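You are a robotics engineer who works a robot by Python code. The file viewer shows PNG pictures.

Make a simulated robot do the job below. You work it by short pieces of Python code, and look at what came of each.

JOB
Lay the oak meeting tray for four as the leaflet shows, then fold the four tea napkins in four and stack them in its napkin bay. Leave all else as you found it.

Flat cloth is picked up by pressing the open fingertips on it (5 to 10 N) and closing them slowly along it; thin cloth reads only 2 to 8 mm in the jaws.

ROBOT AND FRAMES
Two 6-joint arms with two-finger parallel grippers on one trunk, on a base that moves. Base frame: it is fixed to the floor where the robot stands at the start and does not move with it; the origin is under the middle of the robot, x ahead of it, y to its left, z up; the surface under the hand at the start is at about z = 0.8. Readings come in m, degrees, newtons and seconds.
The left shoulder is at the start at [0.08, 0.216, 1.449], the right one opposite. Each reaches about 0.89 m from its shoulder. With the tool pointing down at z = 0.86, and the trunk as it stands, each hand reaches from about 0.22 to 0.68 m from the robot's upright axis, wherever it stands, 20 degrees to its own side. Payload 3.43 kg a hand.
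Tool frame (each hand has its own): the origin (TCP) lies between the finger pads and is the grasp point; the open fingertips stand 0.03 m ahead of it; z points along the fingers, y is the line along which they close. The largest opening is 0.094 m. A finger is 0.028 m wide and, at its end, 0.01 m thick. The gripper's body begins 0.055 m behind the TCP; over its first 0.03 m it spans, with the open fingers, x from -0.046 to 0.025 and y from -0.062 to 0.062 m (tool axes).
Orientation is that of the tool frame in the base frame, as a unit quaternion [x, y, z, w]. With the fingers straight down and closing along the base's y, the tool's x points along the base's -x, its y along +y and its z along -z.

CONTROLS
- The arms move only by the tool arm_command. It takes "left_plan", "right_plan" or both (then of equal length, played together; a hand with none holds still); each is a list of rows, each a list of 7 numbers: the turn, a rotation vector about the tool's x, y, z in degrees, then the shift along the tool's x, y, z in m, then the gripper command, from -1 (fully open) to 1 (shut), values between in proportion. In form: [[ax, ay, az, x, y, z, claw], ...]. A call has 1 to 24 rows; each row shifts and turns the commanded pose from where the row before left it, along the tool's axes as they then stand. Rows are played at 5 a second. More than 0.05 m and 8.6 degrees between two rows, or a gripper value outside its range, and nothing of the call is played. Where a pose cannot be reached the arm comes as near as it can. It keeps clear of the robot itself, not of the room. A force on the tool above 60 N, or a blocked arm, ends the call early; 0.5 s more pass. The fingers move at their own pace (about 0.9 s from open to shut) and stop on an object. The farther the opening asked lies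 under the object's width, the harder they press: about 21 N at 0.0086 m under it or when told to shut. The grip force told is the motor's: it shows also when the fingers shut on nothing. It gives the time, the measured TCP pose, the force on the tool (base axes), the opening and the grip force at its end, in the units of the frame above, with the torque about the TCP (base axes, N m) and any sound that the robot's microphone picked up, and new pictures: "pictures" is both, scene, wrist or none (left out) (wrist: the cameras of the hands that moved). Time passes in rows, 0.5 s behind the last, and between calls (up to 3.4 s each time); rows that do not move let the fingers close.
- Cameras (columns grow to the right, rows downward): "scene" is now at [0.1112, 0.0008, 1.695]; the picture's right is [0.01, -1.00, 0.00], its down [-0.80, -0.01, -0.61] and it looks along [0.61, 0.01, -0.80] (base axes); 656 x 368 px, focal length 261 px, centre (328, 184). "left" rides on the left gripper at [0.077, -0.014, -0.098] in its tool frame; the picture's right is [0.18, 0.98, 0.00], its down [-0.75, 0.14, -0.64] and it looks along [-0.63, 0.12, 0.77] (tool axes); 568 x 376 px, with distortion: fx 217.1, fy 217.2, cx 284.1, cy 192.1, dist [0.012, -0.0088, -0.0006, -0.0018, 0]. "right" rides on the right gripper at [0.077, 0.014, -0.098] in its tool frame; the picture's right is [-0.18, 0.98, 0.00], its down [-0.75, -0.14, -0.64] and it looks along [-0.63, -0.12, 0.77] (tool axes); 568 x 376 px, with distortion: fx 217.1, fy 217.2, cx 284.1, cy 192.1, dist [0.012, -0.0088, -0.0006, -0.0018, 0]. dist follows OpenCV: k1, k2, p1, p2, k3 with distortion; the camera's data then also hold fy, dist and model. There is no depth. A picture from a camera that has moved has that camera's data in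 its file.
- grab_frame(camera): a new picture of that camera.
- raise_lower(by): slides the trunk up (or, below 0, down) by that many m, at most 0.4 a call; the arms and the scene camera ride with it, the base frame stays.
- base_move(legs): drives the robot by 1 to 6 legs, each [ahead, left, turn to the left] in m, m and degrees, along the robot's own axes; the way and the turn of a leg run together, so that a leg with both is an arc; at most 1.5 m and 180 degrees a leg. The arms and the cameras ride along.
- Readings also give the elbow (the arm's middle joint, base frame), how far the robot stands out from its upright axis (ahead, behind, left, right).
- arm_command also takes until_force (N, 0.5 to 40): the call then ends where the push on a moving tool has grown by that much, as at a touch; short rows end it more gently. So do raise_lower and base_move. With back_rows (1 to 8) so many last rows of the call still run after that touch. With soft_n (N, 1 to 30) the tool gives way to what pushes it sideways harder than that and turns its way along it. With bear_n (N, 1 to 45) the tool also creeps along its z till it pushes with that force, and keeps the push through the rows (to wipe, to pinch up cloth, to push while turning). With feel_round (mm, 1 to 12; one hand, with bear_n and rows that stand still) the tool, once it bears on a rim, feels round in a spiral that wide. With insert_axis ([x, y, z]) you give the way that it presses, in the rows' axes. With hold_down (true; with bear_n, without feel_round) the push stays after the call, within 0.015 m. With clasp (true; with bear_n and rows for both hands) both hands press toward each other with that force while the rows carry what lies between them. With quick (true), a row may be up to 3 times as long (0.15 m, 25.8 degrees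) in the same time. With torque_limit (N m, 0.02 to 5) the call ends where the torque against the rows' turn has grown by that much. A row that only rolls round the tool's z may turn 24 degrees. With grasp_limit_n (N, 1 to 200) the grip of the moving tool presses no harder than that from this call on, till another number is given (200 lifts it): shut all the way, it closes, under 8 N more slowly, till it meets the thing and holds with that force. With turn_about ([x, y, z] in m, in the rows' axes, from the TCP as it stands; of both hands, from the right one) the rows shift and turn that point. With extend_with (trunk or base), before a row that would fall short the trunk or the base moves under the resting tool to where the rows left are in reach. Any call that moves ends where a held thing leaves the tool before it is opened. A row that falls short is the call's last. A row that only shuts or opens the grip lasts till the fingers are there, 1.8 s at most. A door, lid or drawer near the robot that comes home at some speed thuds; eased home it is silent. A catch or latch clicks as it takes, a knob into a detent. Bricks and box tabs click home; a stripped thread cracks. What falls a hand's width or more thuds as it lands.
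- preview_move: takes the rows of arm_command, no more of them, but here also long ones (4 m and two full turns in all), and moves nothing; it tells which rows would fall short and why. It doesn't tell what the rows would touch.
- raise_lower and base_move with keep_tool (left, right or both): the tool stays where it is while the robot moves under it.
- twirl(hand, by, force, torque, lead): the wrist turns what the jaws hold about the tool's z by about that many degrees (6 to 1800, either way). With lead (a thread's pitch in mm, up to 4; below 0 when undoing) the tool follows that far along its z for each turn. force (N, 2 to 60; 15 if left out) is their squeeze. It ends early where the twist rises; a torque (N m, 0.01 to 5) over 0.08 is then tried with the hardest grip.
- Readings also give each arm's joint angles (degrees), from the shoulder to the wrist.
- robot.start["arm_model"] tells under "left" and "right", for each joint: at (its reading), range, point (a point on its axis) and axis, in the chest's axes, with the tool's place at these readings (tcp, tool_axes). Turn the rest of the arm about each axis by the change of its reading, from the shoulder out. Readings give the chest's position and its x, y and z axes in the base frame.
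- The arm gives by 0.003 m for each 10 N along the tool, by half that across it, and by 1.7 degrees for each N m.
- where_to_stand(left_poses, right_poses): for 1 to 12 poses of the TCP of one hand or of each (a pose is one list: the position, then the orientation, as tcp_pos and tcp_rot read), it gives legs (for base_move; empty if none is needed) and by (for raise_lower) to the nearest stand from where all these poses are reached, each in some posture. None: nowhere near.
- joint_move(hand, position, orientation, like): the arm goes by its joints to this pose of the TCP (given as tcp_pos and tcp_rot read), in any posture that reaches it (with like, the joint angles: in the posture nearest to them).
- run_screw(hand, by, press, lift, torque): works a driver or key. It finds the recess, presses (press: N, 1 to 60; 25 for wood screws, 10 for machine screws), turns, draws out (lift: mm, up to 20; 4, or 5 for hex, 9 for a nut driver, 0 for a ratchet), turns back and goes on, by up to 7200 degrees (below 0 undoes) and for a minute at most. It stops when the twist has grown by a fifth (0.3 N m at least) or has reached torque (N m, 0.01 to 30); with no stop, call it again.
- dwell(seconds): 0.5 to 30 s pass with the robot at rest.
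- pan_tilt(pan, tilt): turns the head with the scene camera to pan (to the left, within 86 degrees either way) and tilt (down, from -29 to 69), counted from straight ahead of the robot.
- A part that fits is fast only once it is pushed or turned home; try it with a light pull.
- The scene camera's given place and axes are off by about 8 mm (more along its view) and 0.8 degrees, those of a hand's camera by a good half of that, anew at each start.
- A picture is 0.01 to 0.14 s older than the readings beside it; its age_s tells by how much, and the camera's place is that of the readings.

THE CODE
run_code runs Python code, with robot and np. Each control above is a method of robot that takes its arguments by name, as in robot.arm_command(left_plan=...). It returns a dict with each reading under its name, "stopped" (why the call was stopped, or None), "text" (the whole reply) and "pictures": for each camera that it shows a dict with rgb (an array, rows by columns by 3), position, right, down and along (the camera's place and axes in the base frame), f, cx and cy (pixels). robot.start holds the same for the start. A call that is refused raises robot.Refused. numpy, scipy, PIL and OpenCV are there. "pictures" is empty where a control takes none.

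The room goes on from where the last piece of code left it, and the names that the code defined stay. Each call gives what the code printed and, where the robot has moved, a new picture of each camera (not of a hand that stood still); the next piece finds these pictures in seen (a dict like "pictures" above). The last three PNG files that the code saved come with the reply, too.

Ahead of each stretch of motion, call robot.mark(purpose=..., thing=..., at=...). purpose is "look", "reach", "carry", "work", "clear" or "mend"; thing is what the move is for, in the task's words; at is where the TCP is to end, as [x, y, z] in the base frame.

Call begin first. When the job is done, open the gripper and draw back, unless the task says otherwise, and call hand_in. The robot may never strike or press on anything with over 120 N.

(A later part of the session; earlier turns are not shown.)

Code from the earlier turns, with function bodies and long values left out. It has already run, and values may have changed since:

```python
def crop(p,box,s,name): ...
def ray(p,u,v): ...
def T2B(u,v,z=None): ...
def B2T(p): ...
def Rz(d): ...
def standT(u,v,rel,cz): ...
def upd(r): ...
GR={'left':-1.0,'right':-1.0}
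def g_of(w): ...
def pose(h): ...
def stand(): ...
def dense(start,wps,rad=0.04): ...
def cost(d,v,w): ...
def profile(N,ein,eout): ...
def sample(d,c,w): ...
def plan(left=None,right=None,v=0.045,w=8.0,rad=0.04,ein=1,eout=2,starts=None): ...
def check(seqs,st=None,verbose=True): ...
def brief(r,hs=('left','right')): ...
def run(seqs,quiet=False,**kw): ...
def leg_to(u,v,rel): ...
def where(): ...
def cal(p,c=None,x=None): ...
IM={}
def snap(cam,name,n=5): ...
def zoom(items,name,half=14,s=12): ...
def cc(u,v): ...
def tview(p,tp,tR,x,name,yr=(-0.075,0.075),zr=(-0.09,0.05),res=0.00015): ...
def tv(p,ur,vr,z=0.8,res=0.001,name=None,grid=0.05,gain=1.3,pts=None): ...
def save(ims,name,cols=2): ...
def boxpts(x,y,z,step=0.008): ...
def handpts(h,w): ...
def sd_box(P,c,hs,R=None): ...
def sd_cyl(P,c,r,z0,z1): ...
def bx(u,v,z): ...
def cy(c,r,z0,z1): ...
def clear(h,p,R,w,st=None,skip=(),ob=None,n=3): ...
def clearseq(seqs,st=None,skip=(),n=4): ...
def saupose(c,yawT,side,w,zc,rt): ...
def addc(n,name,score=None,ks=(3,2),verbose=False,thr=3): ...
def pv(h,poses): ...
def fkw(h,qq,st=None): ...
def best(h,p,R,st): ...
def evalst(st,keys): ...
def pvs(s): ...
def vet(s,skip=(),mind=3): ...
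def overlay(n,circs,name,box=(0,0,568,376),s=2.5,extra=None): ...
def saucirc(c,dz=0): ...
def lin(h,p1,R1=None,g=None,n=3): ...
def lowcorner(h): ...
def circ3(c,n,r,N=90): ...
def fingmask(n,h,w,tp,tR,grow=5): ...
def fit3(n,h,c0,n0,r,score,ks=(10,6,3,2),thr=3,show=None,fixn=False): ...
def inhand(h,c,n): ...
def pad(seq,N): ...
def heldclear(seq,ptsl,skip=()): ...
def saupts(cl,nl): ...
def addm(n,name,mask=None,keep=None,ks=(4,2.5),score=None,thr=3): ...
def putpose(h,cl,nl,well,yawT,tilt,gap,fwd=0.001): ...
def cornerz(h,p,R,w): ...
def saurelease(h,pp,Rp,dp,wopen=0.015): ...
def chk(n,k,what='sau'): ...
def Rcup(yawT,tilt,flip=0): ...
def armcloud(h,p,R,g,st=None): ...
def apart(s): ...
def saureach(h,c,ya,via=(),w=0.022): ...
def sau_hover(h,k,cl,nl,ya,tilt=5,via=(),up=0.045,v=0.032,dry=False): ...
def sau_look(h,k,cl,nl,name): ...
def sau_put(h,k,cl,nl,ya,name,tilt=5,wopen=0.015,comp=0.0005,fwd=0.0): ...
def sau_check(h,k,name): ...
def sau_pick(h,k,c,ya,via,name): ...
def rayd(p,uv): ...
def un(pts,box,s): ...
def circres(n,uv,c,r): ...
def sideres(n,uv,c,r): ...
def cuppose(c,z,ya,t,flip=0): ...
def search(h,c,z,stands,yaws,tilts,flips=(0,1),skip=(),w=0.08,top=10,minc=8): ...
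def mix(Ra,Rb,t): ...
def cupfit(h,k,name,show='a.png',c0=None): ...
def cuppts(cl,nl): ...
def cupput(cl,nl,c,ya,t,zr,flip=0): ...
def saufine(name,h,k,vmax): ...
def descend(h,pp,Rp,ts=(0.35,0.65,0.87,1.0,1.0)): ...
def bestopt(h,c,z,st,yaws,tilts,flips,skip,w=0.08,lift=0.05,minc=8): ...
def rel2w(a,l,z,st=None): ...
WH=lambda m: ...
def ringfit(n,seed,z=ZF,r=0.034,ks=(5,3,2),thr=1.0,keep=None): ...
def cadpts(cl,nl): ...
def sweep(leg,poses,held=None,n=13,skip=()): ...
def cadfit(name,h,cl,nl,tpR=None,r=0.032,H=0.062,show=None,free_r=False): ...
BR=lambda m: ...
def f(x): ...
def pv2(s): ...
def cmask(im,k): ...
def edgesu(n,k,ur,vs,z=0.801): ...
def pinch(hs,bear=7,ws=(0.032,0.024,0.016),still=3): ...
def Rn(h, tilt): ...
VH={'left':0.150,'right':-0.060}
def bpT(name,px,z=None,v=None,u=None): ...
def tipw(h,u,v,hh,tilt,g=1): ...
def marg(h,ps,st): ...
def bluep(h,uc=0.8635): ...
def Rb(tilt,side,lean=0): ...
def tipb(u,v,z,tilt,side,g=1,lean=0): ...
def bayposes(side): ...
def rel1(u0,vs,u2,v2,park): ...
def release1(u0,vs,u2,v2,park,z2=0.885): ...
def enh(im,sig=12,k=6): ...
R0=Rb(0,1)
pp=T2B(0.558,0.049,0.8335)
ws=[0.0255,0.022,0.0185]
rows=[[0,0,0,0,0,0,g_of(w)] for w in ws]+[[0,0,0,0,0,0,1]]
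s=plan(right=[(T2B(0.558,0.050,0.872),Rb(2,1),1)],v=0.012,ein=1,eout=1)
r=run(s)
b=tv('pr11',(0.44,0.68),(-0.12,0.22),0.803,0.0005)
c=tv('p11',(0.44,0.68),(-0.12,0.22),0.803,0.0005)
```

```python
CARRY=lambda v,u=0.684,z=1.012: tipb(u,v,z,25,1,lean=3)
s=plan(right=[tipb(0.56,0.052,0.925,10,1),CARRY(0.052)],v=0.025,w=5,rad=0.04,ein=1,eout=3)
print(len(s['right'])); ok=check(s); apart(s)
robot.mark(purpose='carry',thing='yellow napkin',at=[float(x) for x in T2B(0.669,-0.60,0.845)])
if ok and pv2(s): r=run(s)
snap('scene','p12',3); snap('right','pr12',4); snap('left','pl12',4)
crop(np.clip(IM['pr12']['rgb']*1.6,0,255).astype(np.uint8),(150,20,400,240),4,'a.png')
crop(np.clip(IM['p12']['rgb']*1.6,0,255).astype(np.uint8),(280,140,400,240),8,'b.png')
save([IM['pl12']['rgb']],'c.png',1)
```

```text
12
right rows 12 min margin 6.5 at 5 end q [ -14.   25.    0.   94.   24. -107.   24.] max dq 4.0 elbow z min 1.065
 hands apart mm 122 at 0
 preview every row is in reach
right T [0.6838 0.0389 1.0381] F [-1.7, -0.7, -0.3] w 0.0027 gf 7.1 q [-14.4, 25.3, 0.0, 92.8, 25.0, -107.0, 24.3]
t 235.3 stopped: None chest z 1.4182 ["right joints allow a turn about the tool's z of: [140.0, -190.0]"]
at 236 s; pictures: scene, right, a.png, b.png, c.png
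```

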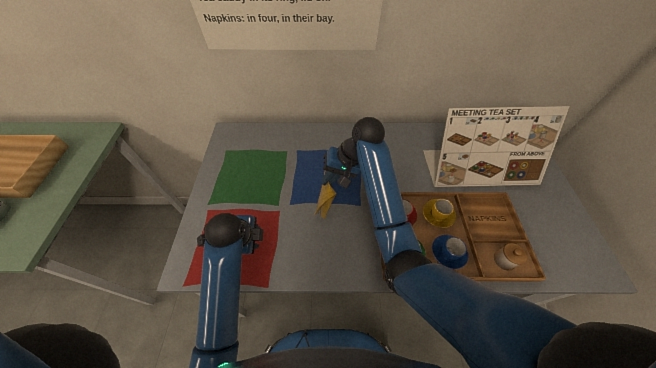

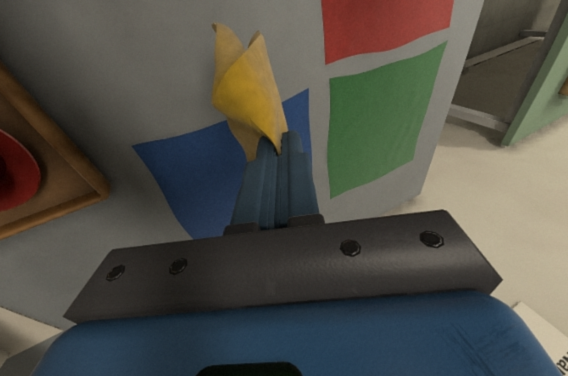

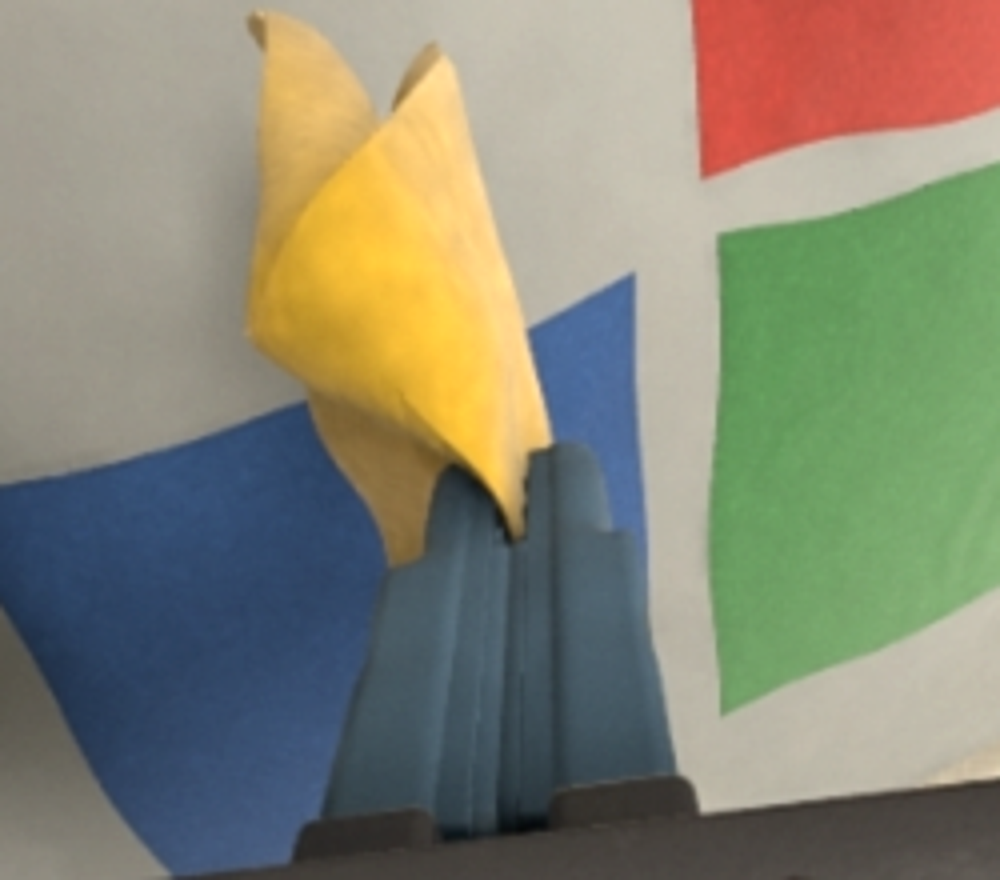

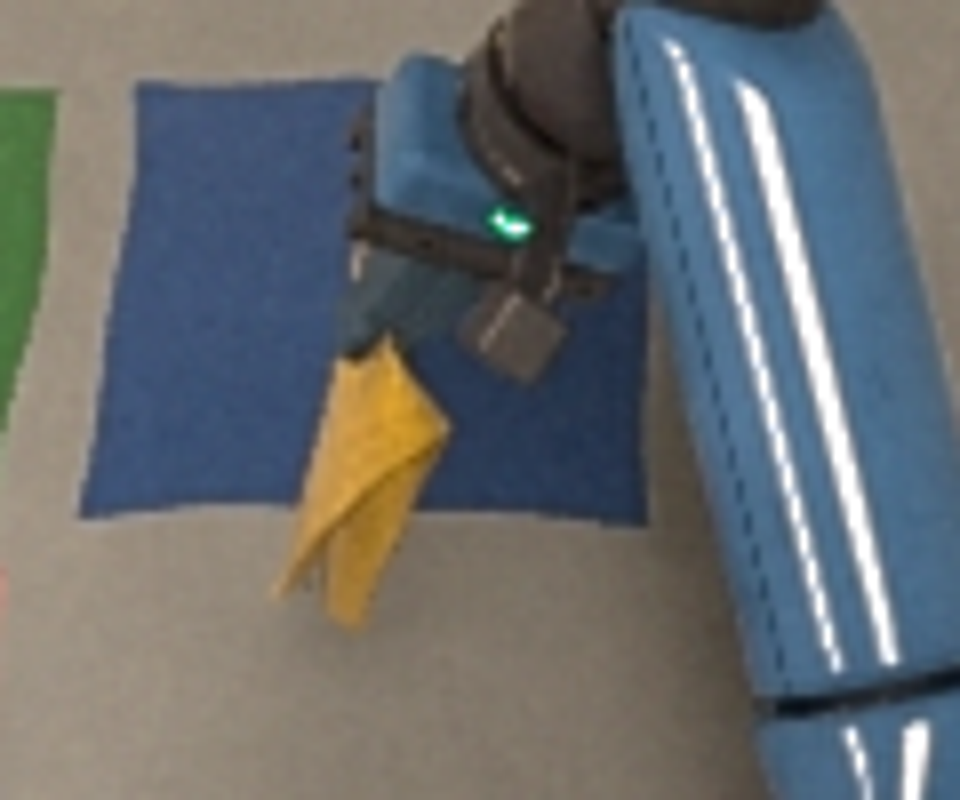

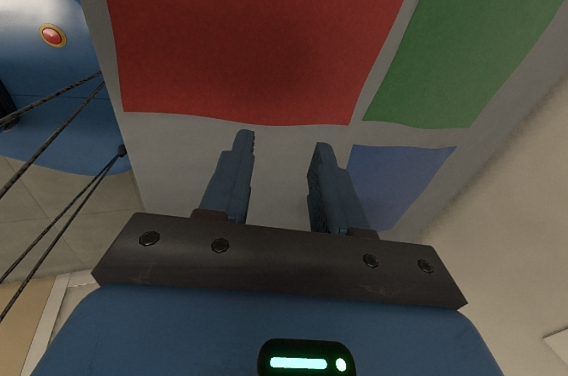

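```python
def triT(n1,a,n2,b):
    out=[]
    P=[cal(IM[n1]),cal(IM[n2])]; O=[np.array(p['position'],float) for p in P]; D=[ray(P[0],*a),ray(P[1],*b)]
    D=[d/np.linalg.norm(d) for d in D]
    A=sum(np.eye(3)-np.outer(d,d) for d in D); bb=sum((np.eye(3)-np.outer(d,d))@o for d,o in zip(D,O)); X=np.linalg.solve(A,bb)
    return B2T(X).round(3), round(float(np.linalg.norm(np.cross(X-O[0],D[0])))*2000,1)
print('C',triT('pr12',(212.5,103),'p12',(336.5,193.5)))
print('MR',triT('pr12',(214.5,23.8),'p12',(324,218.8)))
print('ML',triT('pr12',(258.8,31.2),'p12',(314.4,215)))
print('tip',B2T(pose('right')[0]+0.03*pose('right')[1][:,2]))
```

```text
C (array([0.642, 0.02 , 1.014]), 3.6)
MR (array([0.619, 0.056, 0.895]), 0.4)
ML (array([0.629, 0.089, 0.904]), 3.8)
tip [0.68511362 0.05173604 1.01102455]
at 236 s; pictures: none, as the robot has not moved
```

```python
for z in (0.89,0.90,0.92): print(bpT('pr12',(247,161),z=z).round(3),bpT('pr12',(227,121),z=z).round(3))
lg=leg_to(0.11,-0.405,0); print(lg)
sweep(lg,{h:pose(h) for h in ('left','right')})
stB=standT(0.11,-0.405,0,1.418)
def baywp(u,dz=0,vend=-0.578,L=0.112):
    e=L-0.112+dz
    return [tipb(u,-0.425,0.968+e,25,1,lean=1),tipb(u,-0.447,0.926+e,25,1),tipb(u,-0.475,0.906+e,27,1),tipb(u,-0.505,0.885+e,31,1),tipb(u,-0.545,0.851+dz,36,1),tipb(u,vend,0.819+dz,40,1)]
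p0=tipb(0.670,-0.391,1.011,25,1,lean=3)
s=plan(right=baywp(0.671),v=0.016,w=4,rad=0.02,ein=1,eout=2,starts={'right':p0})
check(s,stB); clearseq(s,stB,n=6)
```

```text
[0.755 0.046 0.89 ] [0.7   0.039 0.89 ]
[0.749 0.044 0.9  ] [0.696 0.038 0.9  ]
[0.737 0.042 0.92 ] [0.688 0.036 0.92 ]
[-0.01531367954367978, -0.449498545373223, -0.6999999999999993]
[((48, 'fing', 'cup_g'), 'left', np.float64(1.0)), ((56, 'fing', 'cup_g'), 'left', np.float64(0.92)), ((78, 'fing', 'cup_g'), 'left', np.float64(0.83)), ((91, 'fing', 'tleft'), 'left', np.float64(0.75)), ((112, 'fing', 'tleft'), 'left', np.float64(0.67))]
right rows 19 min margin 8.8 at 0 end q [ 13.  26.   0.  50.  39. -88. -18.] max dq 5.0 elbow z min 1.092
 clear right [(4, 'fing', 'tfloor', 18), (9, 'fing', 'tright', 18), (13, 'fing', 'table', 18), (44, 'body', 'tright', 17), (54, 'body', 'table', 18), (61, 'body', 'tfar', 18)]
at 236 s; pictures: none, as the robot has not moved
```

```python
robot.mark(purpose='carry',thing='yellow napkin',at=[float(x) for x in T2B(0.669,-0.594,0.845)])
r=upd(robot.base_move(legs=[lg])); brief(r); where()
snap('scene','p13',3); snap('right','pr13',4); snap('left','pl13',2)
crop(np.clip(IM['pr13']['rgb']*1.4,0,255).astype(np.uint8),(60,0,460,240),3,'a.png')
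crop(np.clip(IM['p13']['rgb']*1.5,0,255).astype(np.uint8),(260,140,440,290),6,'b.png')
```

```text
left T [ 0.5178 -0.1974  0.9607] F [-0.1, -1.4, 0.1] w 0.0393 gf 0.0 q [-0.1, -13.2, 0.0, 127.4, 0.0, -94.4, -90.2]
right T [ 0.6661 -0.4216  1.038 ] F [-1.4, 1.2, -1.1] w 0.0027 gf 7.0 q [-14.4, 25.2, 0.0, 92.9, 24.9, -107.0, 24.3]
t 239.5 stopped: None chest z 1.4182 []
robot T [ 0.103 -0.405] rel -0.7 chest [0.2484, -0.3389, 1.4182] out [0.6, 0.38, 0.35, 0.36]
at 241 s; pictures: scene, right, left, a.png, b.png
```

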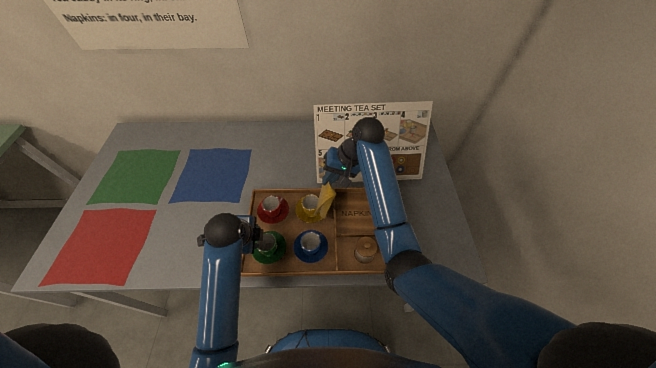

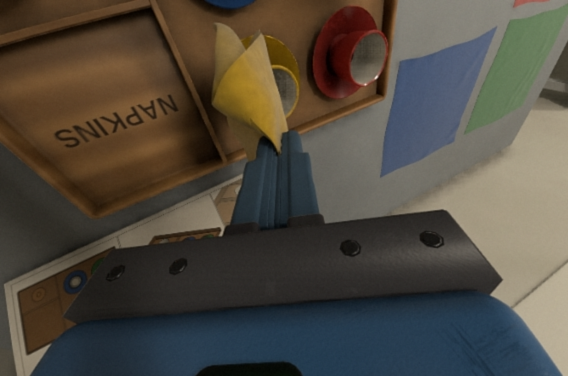

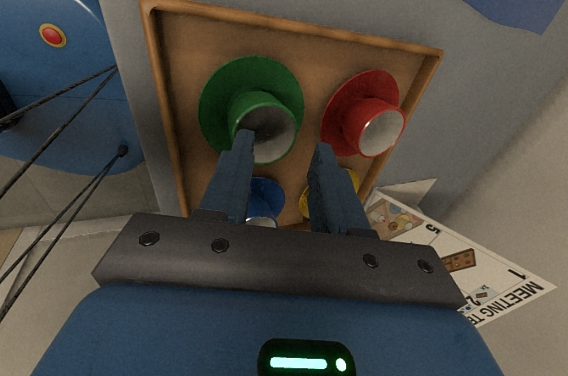

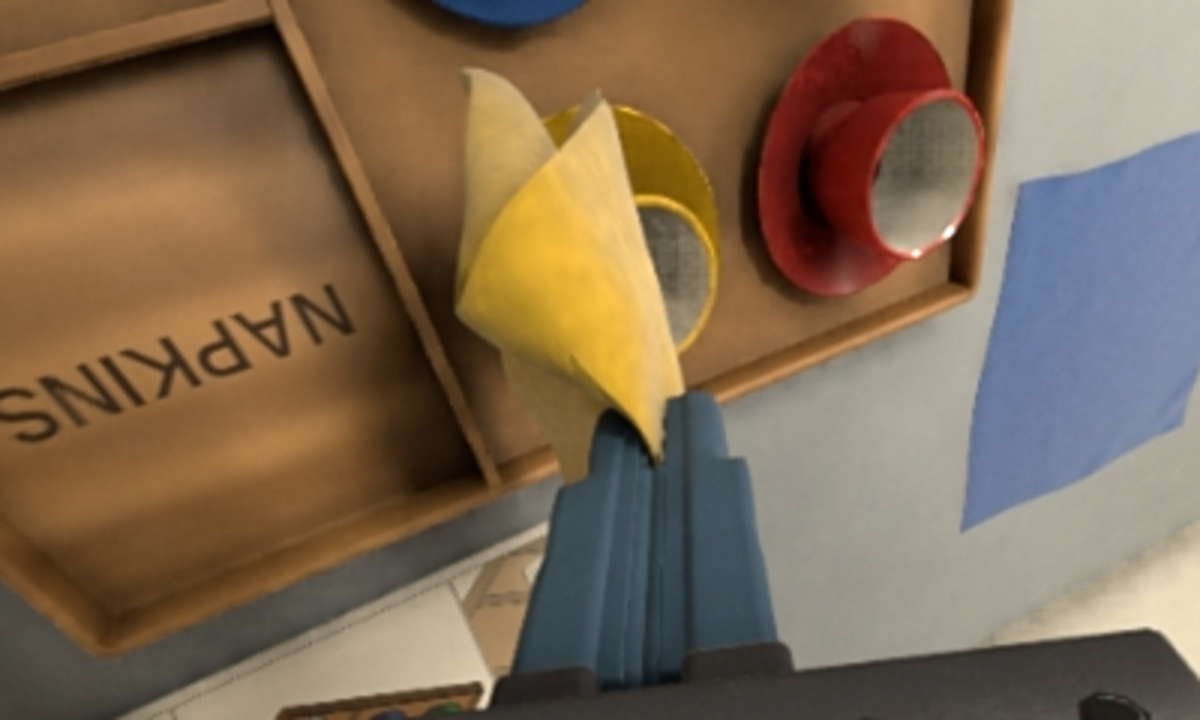

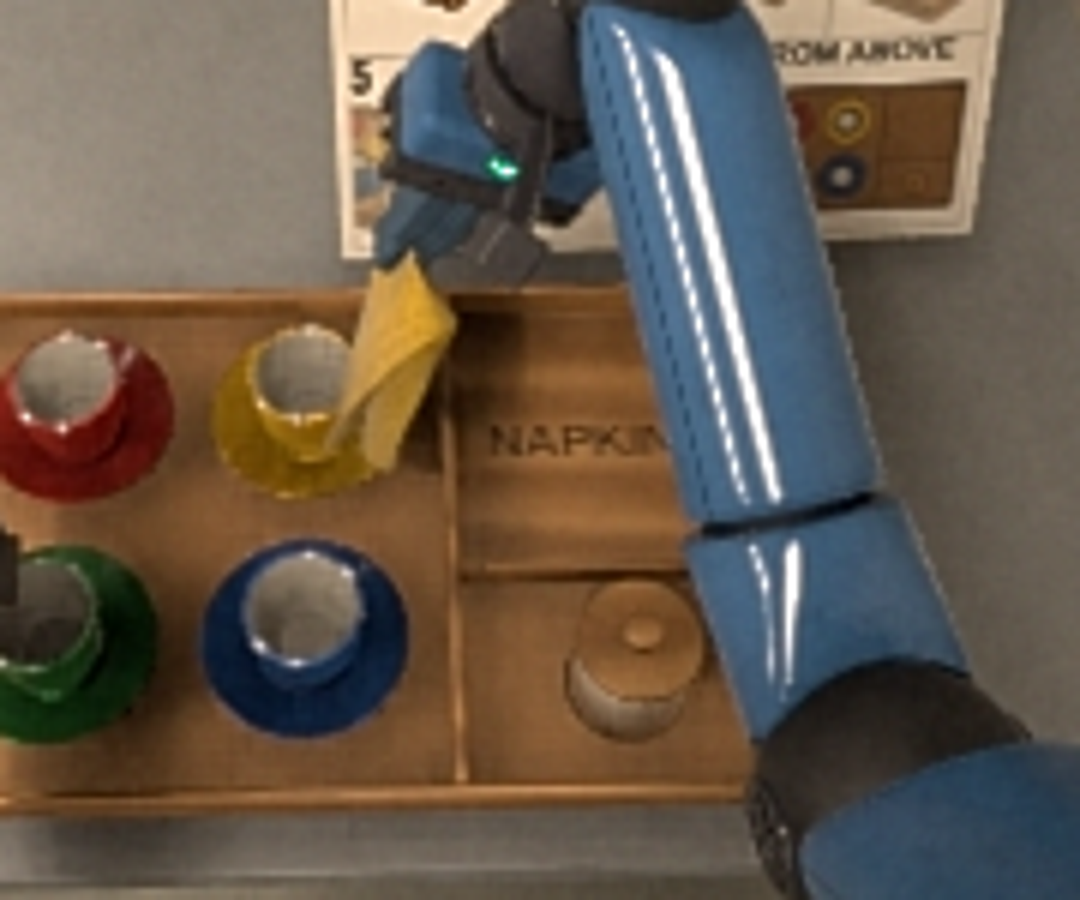

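```python
BAY=[(0.578,-0.442),(0.578,-0.620),(0.760,-0.442),(0.760,-0.620)]
a=tv('pr13',(0.54,0.80),(-0.66,-0.38),0.83,0.0005,pts=BAY); b=tv('p13',(0.54,0.80),(-0.66,-0.38),0.83,0.0005,pts=BAY); save([a,b],'a.png')
s=plan(right=baywp(0.670,dz=0.002,vend=-0.575),v=0.016,w=4,rad=0.02,ein=1,eout=2)
check(s); clearseq(s,n=6); pv2(s)
for p,R,g in s['right']: print(B2T(p+0.03*R[:,2]).round(3))
```

```text
right rows 19 min margin 8.7 at 0 end q [ 11.  27.   0.  50.  39. -87. -18.] max dq 5.0 elbow z min 1.094
 clear right [(6, 'fing', 'tfloor', 18), (13, 'fing', 'tright', 18), (15, 'fing', 'table', 18), (43, 'body', 'tright', 18), (56, 'body', 'table', 18), (60, 'body', 'tfloor', 18)]
 preview every row is in reach
[ 0.668 -0.412  1.004]
[ 0.669 -0.417  0.99 ]
[ 0.67  -0.423  0.976]
[ 0.67  -0.429  0.962]
[ 0.67  -0.436  0.948]
[ 0.67  -0.444  0.935]
[ 0.67  -0.454  0.924]
[ 0.67  -0.465  0.915]
[ 0.67  -0.477  0.906]
[ 0.67  -0.489  0.898]
[ 0.67  -0.501  0.89 ]
[ 0.67  -0.512  0.881]
[ 0.67  -0.523  0.872]
[ 0.67  -0.534  0.862]
[ 0.67  -0.545  0.852]
[ 0.67  -0.555  0.842]
[ 0.67  -0.565  0.832]
[ 0.67  -0.572  0.825]
[ 0.67  -0.575  0.821]
at 241 s; pictures: scene, a.png
```

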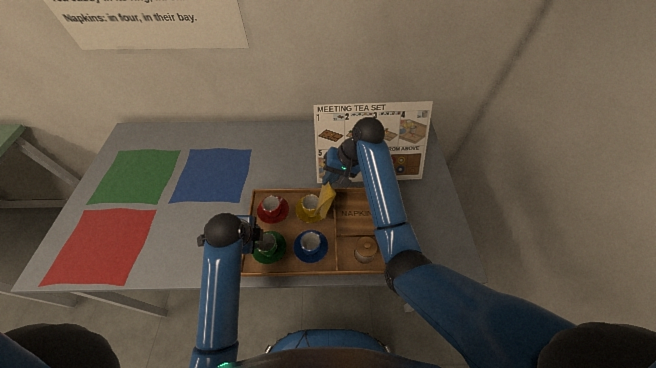

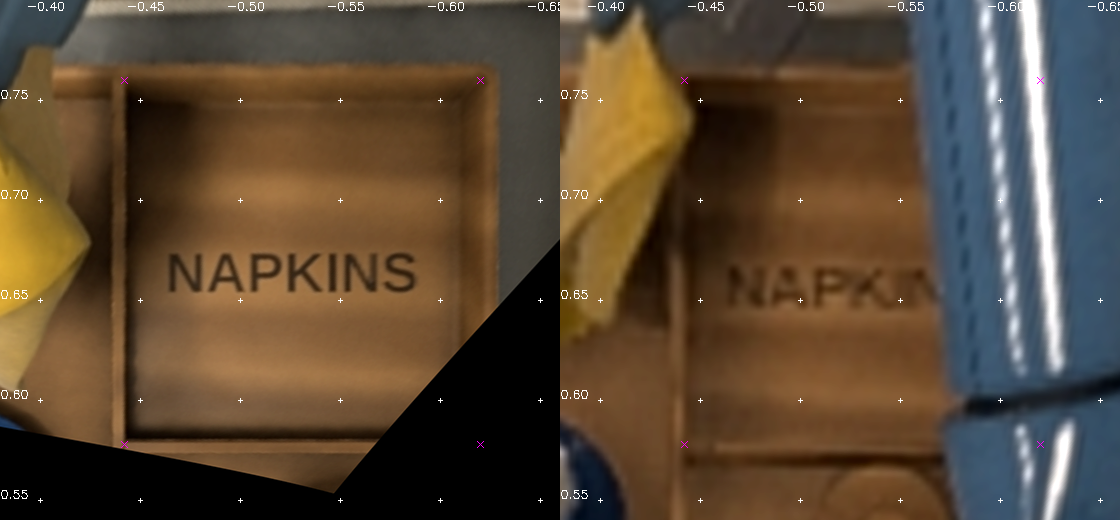

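```python
robot.mark(purpose='carry',thing='yellow napkin',at=[float(x) for x in s['right'][-1][0]])
r=run(s)
snap('scene','p14',3); snap('right','pr14',6)
a=tv('pr14',(0.54,0.80),(-0.66,-0.38),0.808,0.0005,pts=BAY); b=tv('p14',(0.54,0.80),(-0.66,-0.38),0.808,0.0005,pts=BAY); save([a,b],'a.png')
crop(np.clip(IM['pr14']['rgb']*1.6,0,255).astype(np.uint8),(120,0,520,240),3,'b.png')
```

```text
right T [ 0.6699 -0.5933  0.844 ] F [-0.4, 0.8, -0.8] w 0.0027 gf 6.5 q [11.1, 27.1, 0.0, 49.2, 39.0, -87.2, -17.8]
t 245.0 stopped: None chest z 1.4182 ["right joints allow a turn about the tool's z of: [190.0, -150.0]"]
at 245 s; pictures: scene, right, a.png, b.png
```

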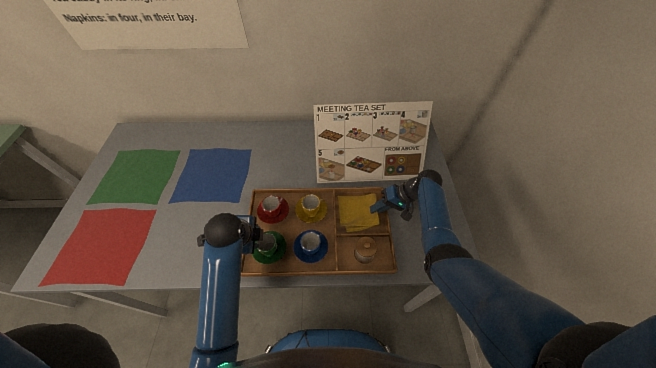

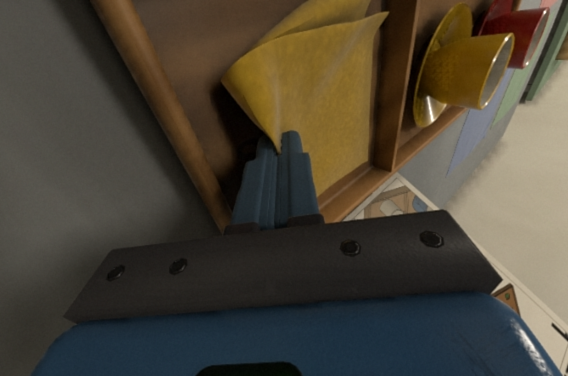

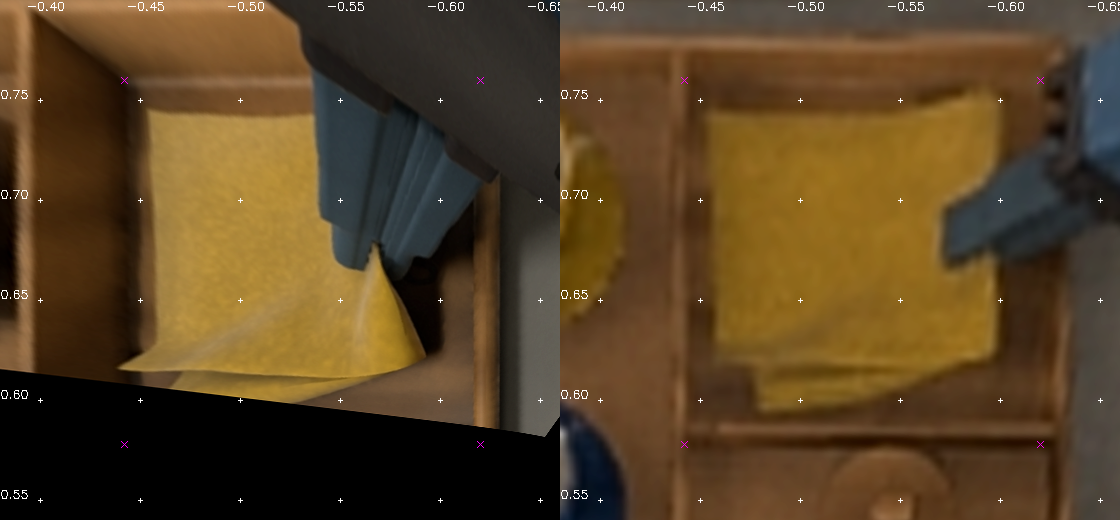

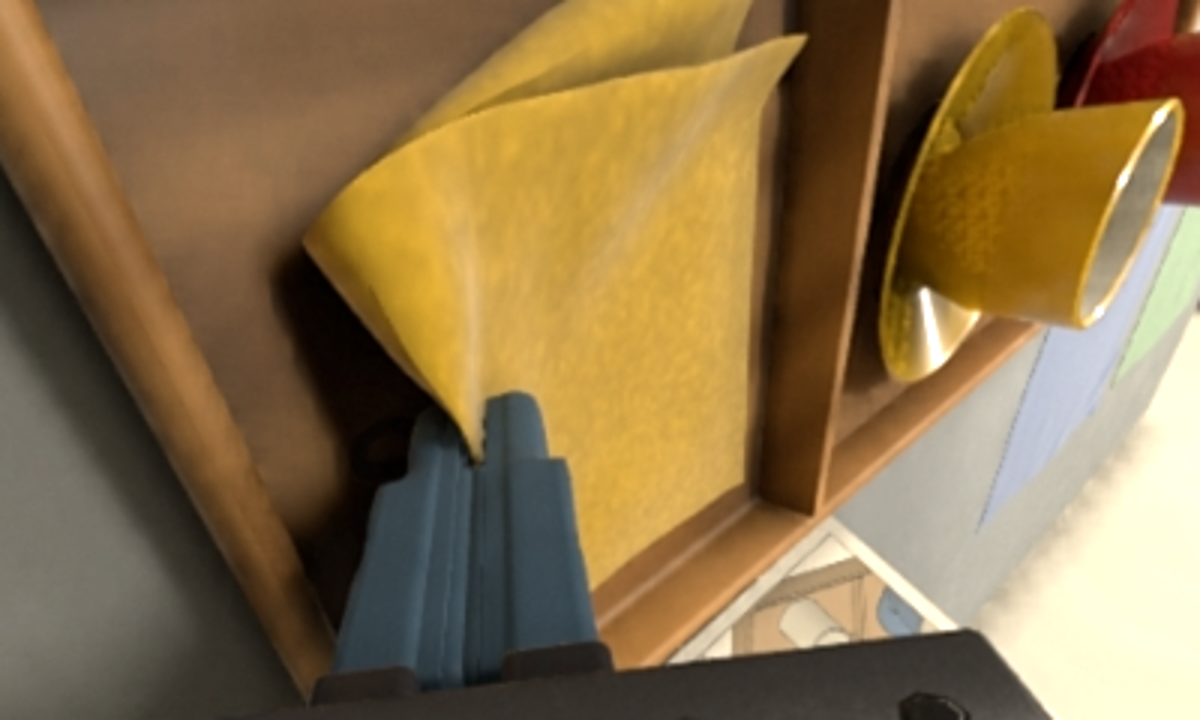

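```python
G1=g_of(0.014); G40=g_of(0.04)
def prepose(ahead,z=0.955,tilt=0,rel=None):
    st=stand(); dR=Rz(st[2]-21.5)
    return {h:(rel2w(ahead,VH[h]-0.038,z),dR@Rn(h,tilt),G40) for h in VH}
def release2(ahead,z=0.955,tilt=0):
    p,R=pose('right'); d=-R[:,2]
    pre=[(p,R,G1),(p+0.012*d,R,G1),(p+0.028*d,R,G1),(p+0.045*d+[0,0,0.003],R,G1)]
    pp=prepose(ahead,z,tilt)
    s=plan(right=[(p+0.055*d+[0,0,0.035],mix(R,pp['right'][1],0.15),G1),pp['right']],left=[pp['left']],v=0.035,w=8,rad=0.03,ein=0,eout=2,starts={'right':pre[-1]})
    l0=pose('left')+(GR['left'],)
    sl=plan(left=[pp['left']],v=0.035,w=8)['left']
    n=len(pre)+len(s['right'])
    D=dense(l0,[pp['left']],0.03); sl=sample(D,cost(D,0.035,8),profile(n-1,3,3))
    return {'left':[l0]+sl,'right':pre+s['right']}
s=release2(0.6185)
print(len(s['left']),len(s['right'])); ok=check(s); clearseq(s); apart(s); ok&=pv2(s)
lg=leg_to(0.245,0.038,0); sweep(lg,{h:s[h][-1][:2] for h in s})
```

```text
18 18
left rows 18 min margin 10.8 at 11 end q [ -11.   33.    0.   68.   -0. -101.  -79.] max dq 6.0 elbow z min 1.054
right rows 18 min margin 9.6 at 9 end q [ -12.   34.    0.   67.    0. -101.  -78.] max dq 5.0 elbow z min 1.109
 clear left [(50, 'fing', 'cup_g', 0), (54, 'fing', 'cup_y', 15), (56, 'fing', 'cup_r', 11), (94, 'fing', 'cup_b', 8)]
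 clear right [(1, 'fing', 'tfloor', 0), (7, 'fing', 'tright', 0), (10, 'fing', 'table', 0), (43, 'body', 'tright', 0)]
 hands apart mm 110 at 17
 preview every row is in reach
[((44, 'fing', 'leaflet'), 'right', np.float64(0.33)), ((45, 'fing', 'leaflet'), 'right', np.float64(0.42)), ((53, 'fing', 'cup_r'), 'left', np.float64(0.08)), ((53, 'fing', 'cup_r'), 'left', np.float64(0.17)), ((53, 'fing', 'cup_r'), 'left', np.float64(0.25))]
at 245 s; pictures: scene
```

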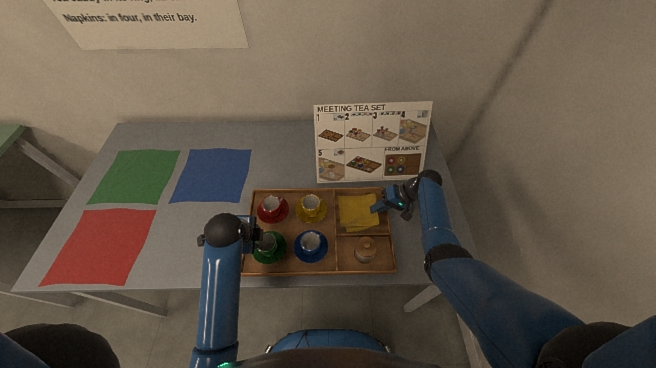

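```python
robot.mark(purpose='clear',thing='yellow napkin',at=[float(x) for x in s['right'][-1][0]])
r=run(s)
snap('scene','p15',6); snap('right','pr15',6); snap('left','pl15',4)
a=tv('pr15',(0.54,0.80),(-0.66,-0.38),0.808,0.0005,pts=BAY); b=tv('p15',(0.54,0.80),(-0.66,-0.38),0.808,0.0005,pts=BAY); save([a,b],'a.png')
crop(np.clip(IM['pr15']['rgb']*1.5,0,255).astype(np.uint8),(230,0,530,220),4,'b.png')
```

```text
left T [ 0.7273 -0.3011  0.9546] F [-0.8, -0.9, -0.1] w 0.0393 gf 0.0 q [-10.8, 33.1, 0.0, 68.1, -0.3, -101.0, -78.9]
right T [ 0.7243 -0.5099  0.9553] F [0.6, 0.2, -1.2] w 0.0386 gf 0.1 q [-12.7, 33.7, 0.0, 67.1, -0.3, -100.5, -77.6]
t 249.5 stopped: None chest z 1.4182 ["left joints allow a turn about the tool's z of: [90.0, -250.0]", "right joints allow a turn about the tool's z of: [250.0, -90.0]"]
at 250 s; pictures: scene, right, left, a.png, b.png
```

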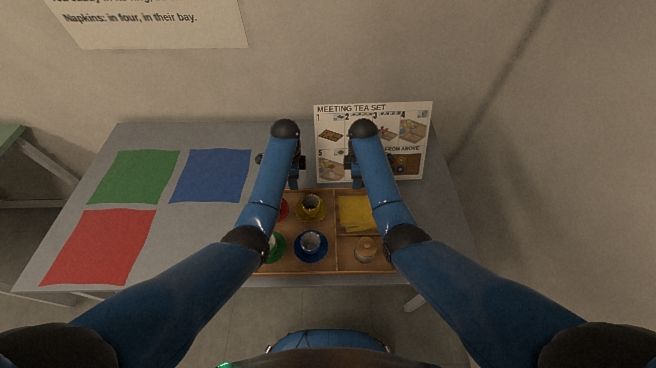

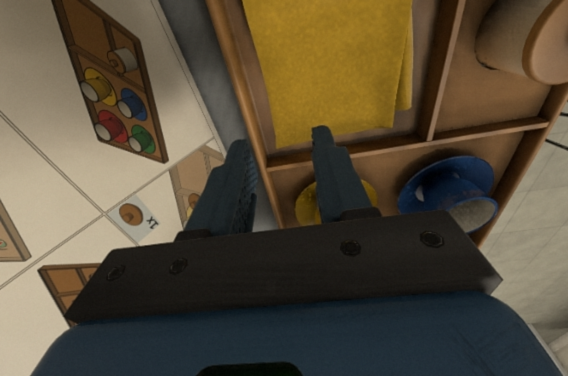

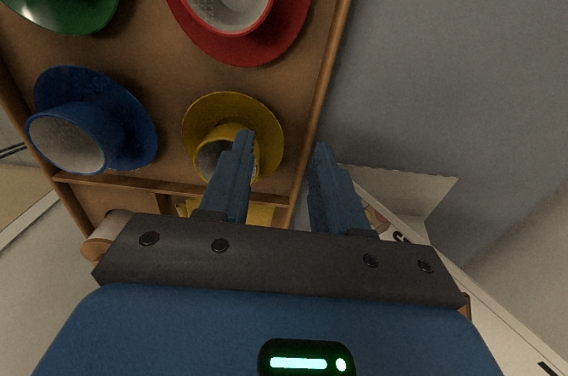

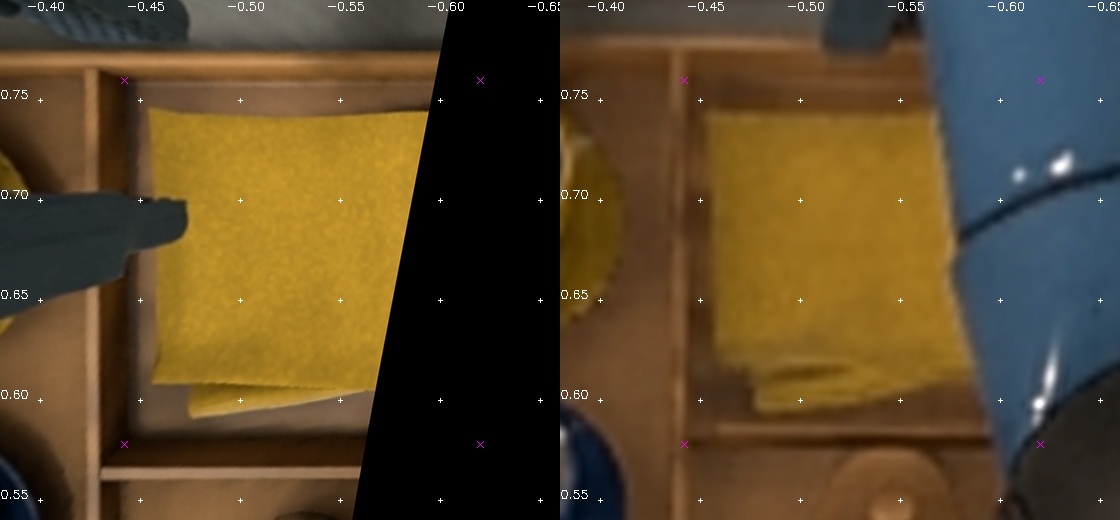

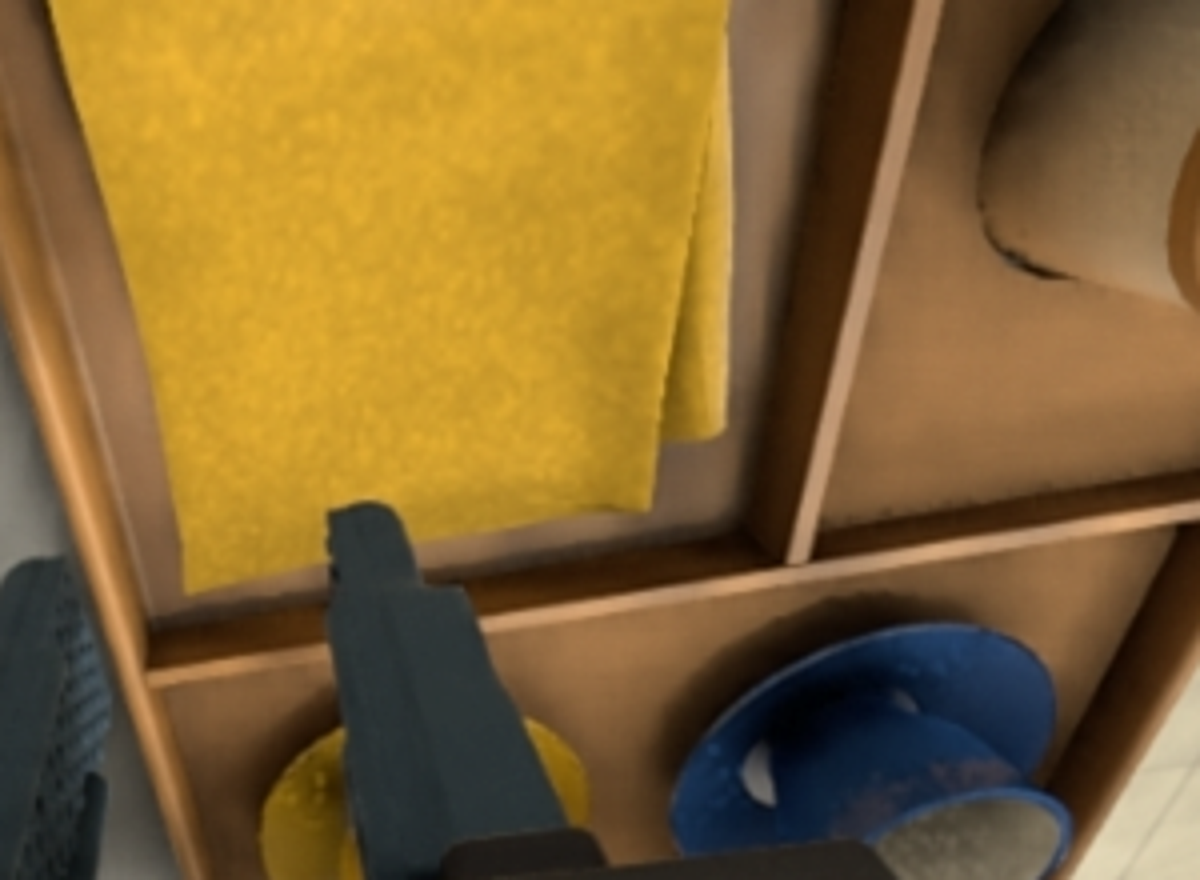

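```python
lg=leg_to(0.245,0.038,0); print(lg)
robot.mark(purpose='reach',thing='blue napkin',at=[float(x) for x in T2B(0.8635,0.15,0.833)])
r=upd(robot.base_move(legs=[lg])); brief(r); where()
snap('scene','p16',8); snap('right','pr16',4); snap('left','pl16',4)
a=tv('pl16',(0.70,1.03),(0.0,0.24),0.801,0.0005); b=tv('pr16',(0.70,1.03),(-0.14,0.10),0.801,0.0005); save([a,b],'a.png')
tv('p16',(0.54,0.80),(-0.66,-0.38),0.808,0.0005,pts=BAY,name='b.png');
```

```text
[0.1393074868825447, 0.44399590441823145, 0.6999999999999993]
left T [0.8609 0.1503 0.9555] F [0.5, -0.6, -1.2] w 0.0393 gf 0.1 q [-10.6, 33.3, 0.0, 67.8, 0.2, -101.2, -79.0]
right T [ 0.8635 -0.059   0.955 ] F [-1.2, 0.7, -0.2] w 0.0386 gf 0.0 q [-12.6, 33.8, 0.0, 66.9, -0.2, -100.4, -77.5]
t 252.5 stopped: None chest z 1.4182 []
robot T [0.242 0.033] rel 0.4 chest [0.2155, 0.1169, 1.4182] out [0.67, 0.38, 0.32, 0.34]
at 252 s; pictures: scene, right, left, a.png, b.png
```

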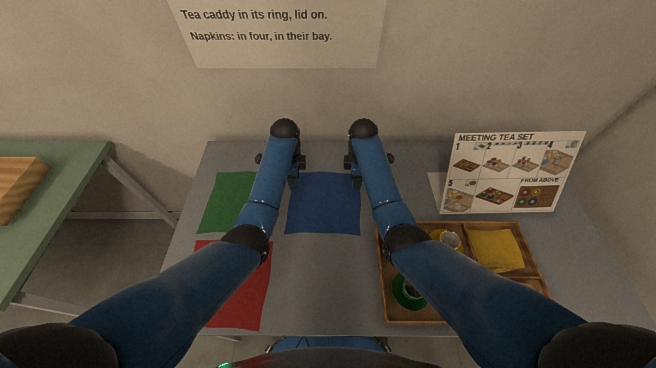

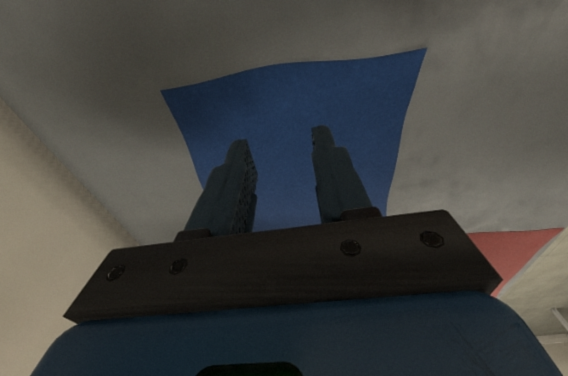

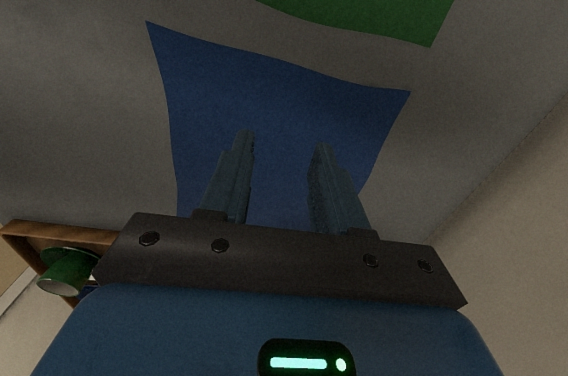

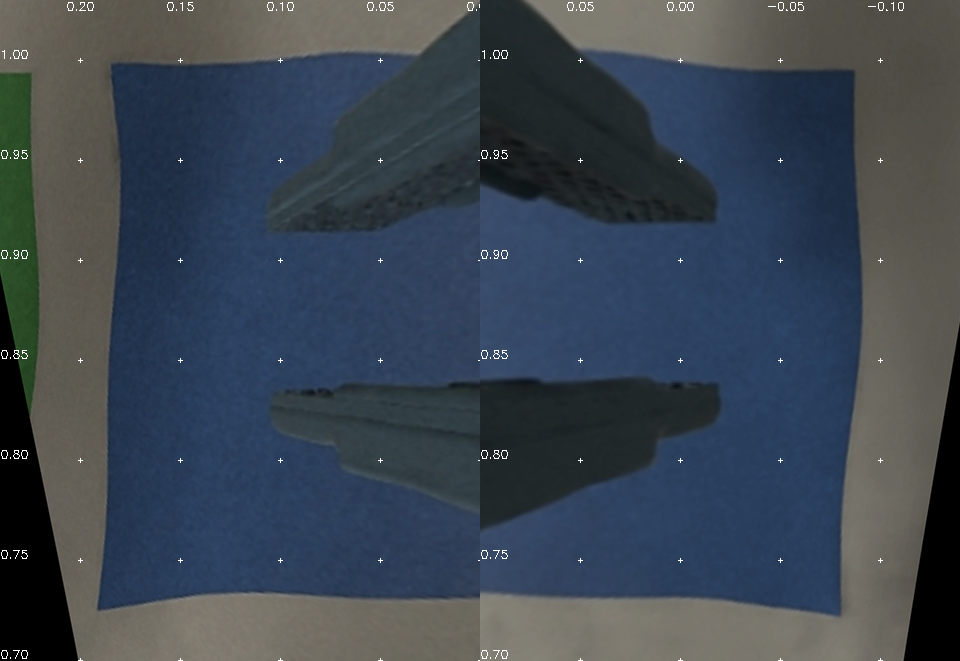

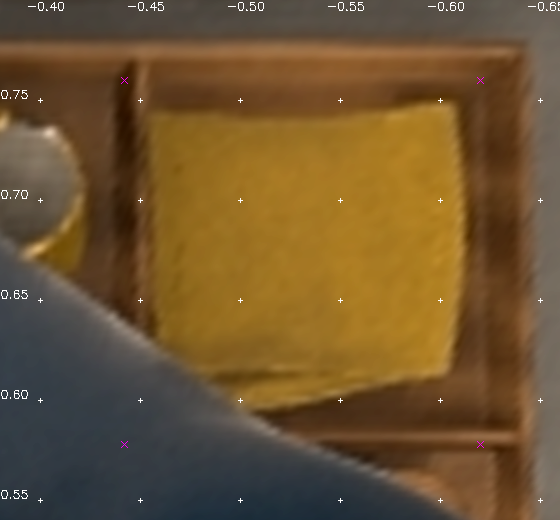

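```python
def pinch2(hs,bear=8,w0=0.04,wend=0.0185,still=3,step=0.0036):
    n=int(round((w0-wend)/step)); ws=np.linspace(w0,wend,n+1)[1:]
    a={h+'_plan':[[0,0,0,0,0,0,GR[h]]]*still+[[0,0,0,0,0,0,g_of(w)] for w in ws]+[[0,0,0,0,0,0,1]] for h in hs}
    r=upd(robot.arm_command(**a,bear_n=bear,grasp_limit_n=20))
    for h in hs: GR[h]=1
    brief(r,hs); return r
VB={'left':0.152,'right':-0.058}; UB={'left':0.8635,'right':0.8605}
s=plan(**{h:[(T2B(UB[h],VB[h],0.87),Rn(h,0),G40),(T2B(UB[h],VB[h],0.8335),Rn(h,0),G40)] for h in VB},v=0.03,ein=1,eout=3)
print(len(s['left'])); ok=check(s) and pv2(s)
if ok:
    r=run(s)
    robot.mark(purpose='work',thing='blue napkin (first fold)',at=[float(x) for x in T2B(0.8635,0.152,0.831)])
    r=pinch2(('left','right'))
    snap('right','pr17',3); snap('left','pl17',3)
    a=tv('pl17',(0.70,1.03),(0.05,0.24),0.801,0.0005); b=tv('pr17',(0.70,1.03),(-0.14,0.05),0.801,0.0005); save([a,b],'a.png')
```

```text
7
left rows 7 min margin 15.9 at 0 end q [-10.  38.   0.  37.   0. -75. -80.] max dq 6.0 elbow z min 1.135
right rows 7 min margin 16.1 at 6 end q [-13.  38.   0.  37.  -0. -75. -77.] max dq 6.0 elbow z min 1.138
 preview every row is in reach
left T [0.8637 0.1541 0.8328] F [-0.1, -1.2, -0.6] w 0.0393 gf 0.1 q [-10.5, 38.0, 0.0, 37.0, 0.1, -74.9, -80.3]
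right T [ 0.8607 -0.056   0.8337] F [-1.9, -1.0, -0.3] w 0.0386 gf 0.0 q [-12.8, 37.7, 0.0, 37.8, -0.2, -75.5, -76.7]
t 254.3 stopped: None chest z 1.4182 ["left joints allow a turn about the tool's z of: [90.0, -250.0]", "right joints allow a turn about the tool's z of: [240.0, -90.0]"]
left T [0.864  0.1534 0.8313] F [-0.8, 0.2, 9.5] w 0.0023 gf 4.1 q [-10.5, 39.6, 0.0, 33.5, 0.1, -73.1, -80.2]
right T [ 0.8611 -0.0555  0.8308] F [-0.2, -1.5, 7.0] w 0.0021 gf 7.9 q [-12.8, 39.3, 0.0, 34.1, -0.2, -73.3, -76.7]
t 261.6 stopped: None chest z 1.4183 ["left joints allow a turn about the tool's z of: [90.0, -250.0]", "right joints allow a turn about the tool's z of: [250.0, -90.0]"]
at 262 s; pictures: scene, right, left, a.png
```

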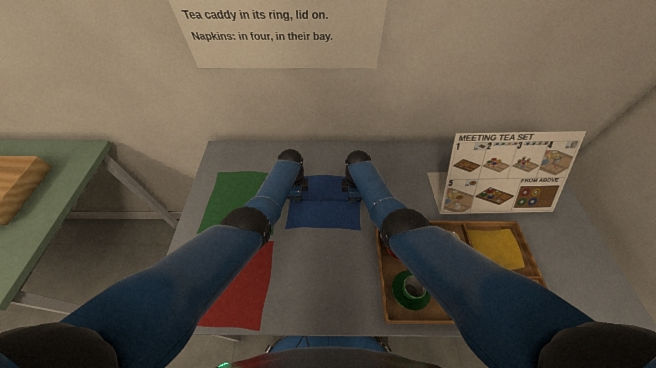

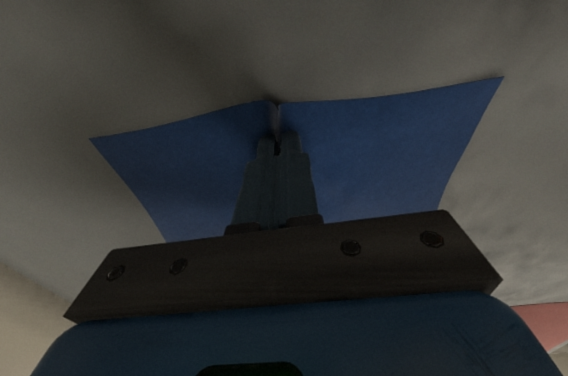

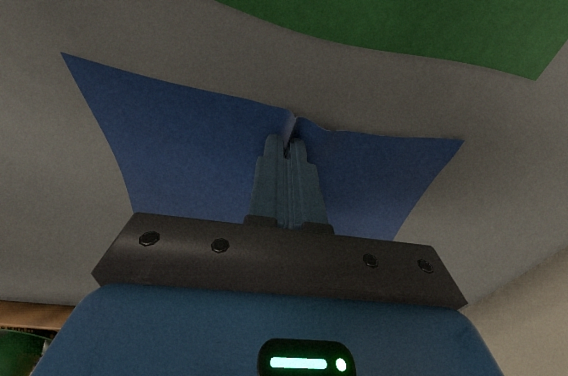

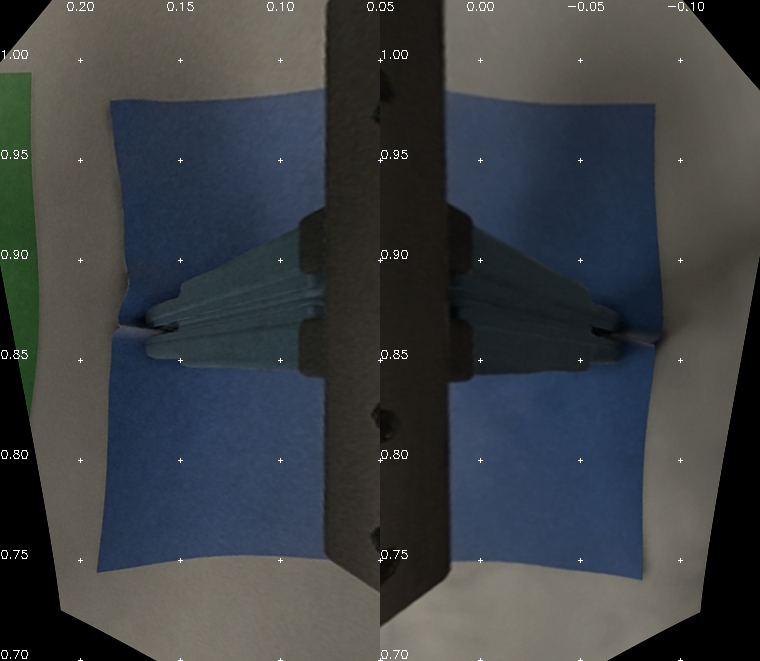

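```python
def fold1(du=0.0,tend=58,dv=0.0):
    P={h:B2T(pose(h)[0]) for h in ('left','right')}
    u0={h:P[h][0] for h in P}; um=np.mean(list(u0.values())); v0={h:P[h][1] for h in P}
    up=plan(**{h:[tipw(h,u0[h]+0.3*du,v0[h],0.06,4),tipw(h,um+du,v0[h],0.141,14)] for h in P},v=0.022,w=4,rad=0.04,ein=1,eout=2)
    LY=[(-0.024,0.124,19),(-0.059,0.105,28),(-0.101,0.072,0.7*tend),(-0.136,0.040,0.9*tend),(-0.158,0.016,tend)]
    dn=plan(**{h:[tipw(h,um+du+a,v0[h]+dv,hh,t) for a,hh,t in LY] for h in P},v=0.019,w=4.5,rad=0.03,ein=1,eout=2,starts={h:up[h][-1] for h in P})
    return {h:up[h]+dn[h] for h in P}
s=fold1(); print(len(s['left'])); ok=check(s); clearseq(s); ok&=pv2(s)
```

```text
22
left rows 22 min margin 13.6 at 21 end q [-28. -19.   0.  93. -52. -29. -26.] max dq 10.0 elbow z min 1.055
right rows 22 min margin 15.5 at 21 end q [-34. -17.   0.  92. -56. -36. -19.] max dq 10.0 elbow z min 1.054
 clear left [(8, 'fing', 'table', 21), (21, 'body', 'table', 21), (55, 'wrist', 'table', 21), (91, 'fore', 'table', 21)]
 clear right [(8, 'fing', 'table', 21), (21, 'body', 'table', 21), (22, 'body', 'tleft', 21), (30, 'body', 'cup_g', 21)]
 preview every row is in reach
at 262 s; pictures: scene
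```

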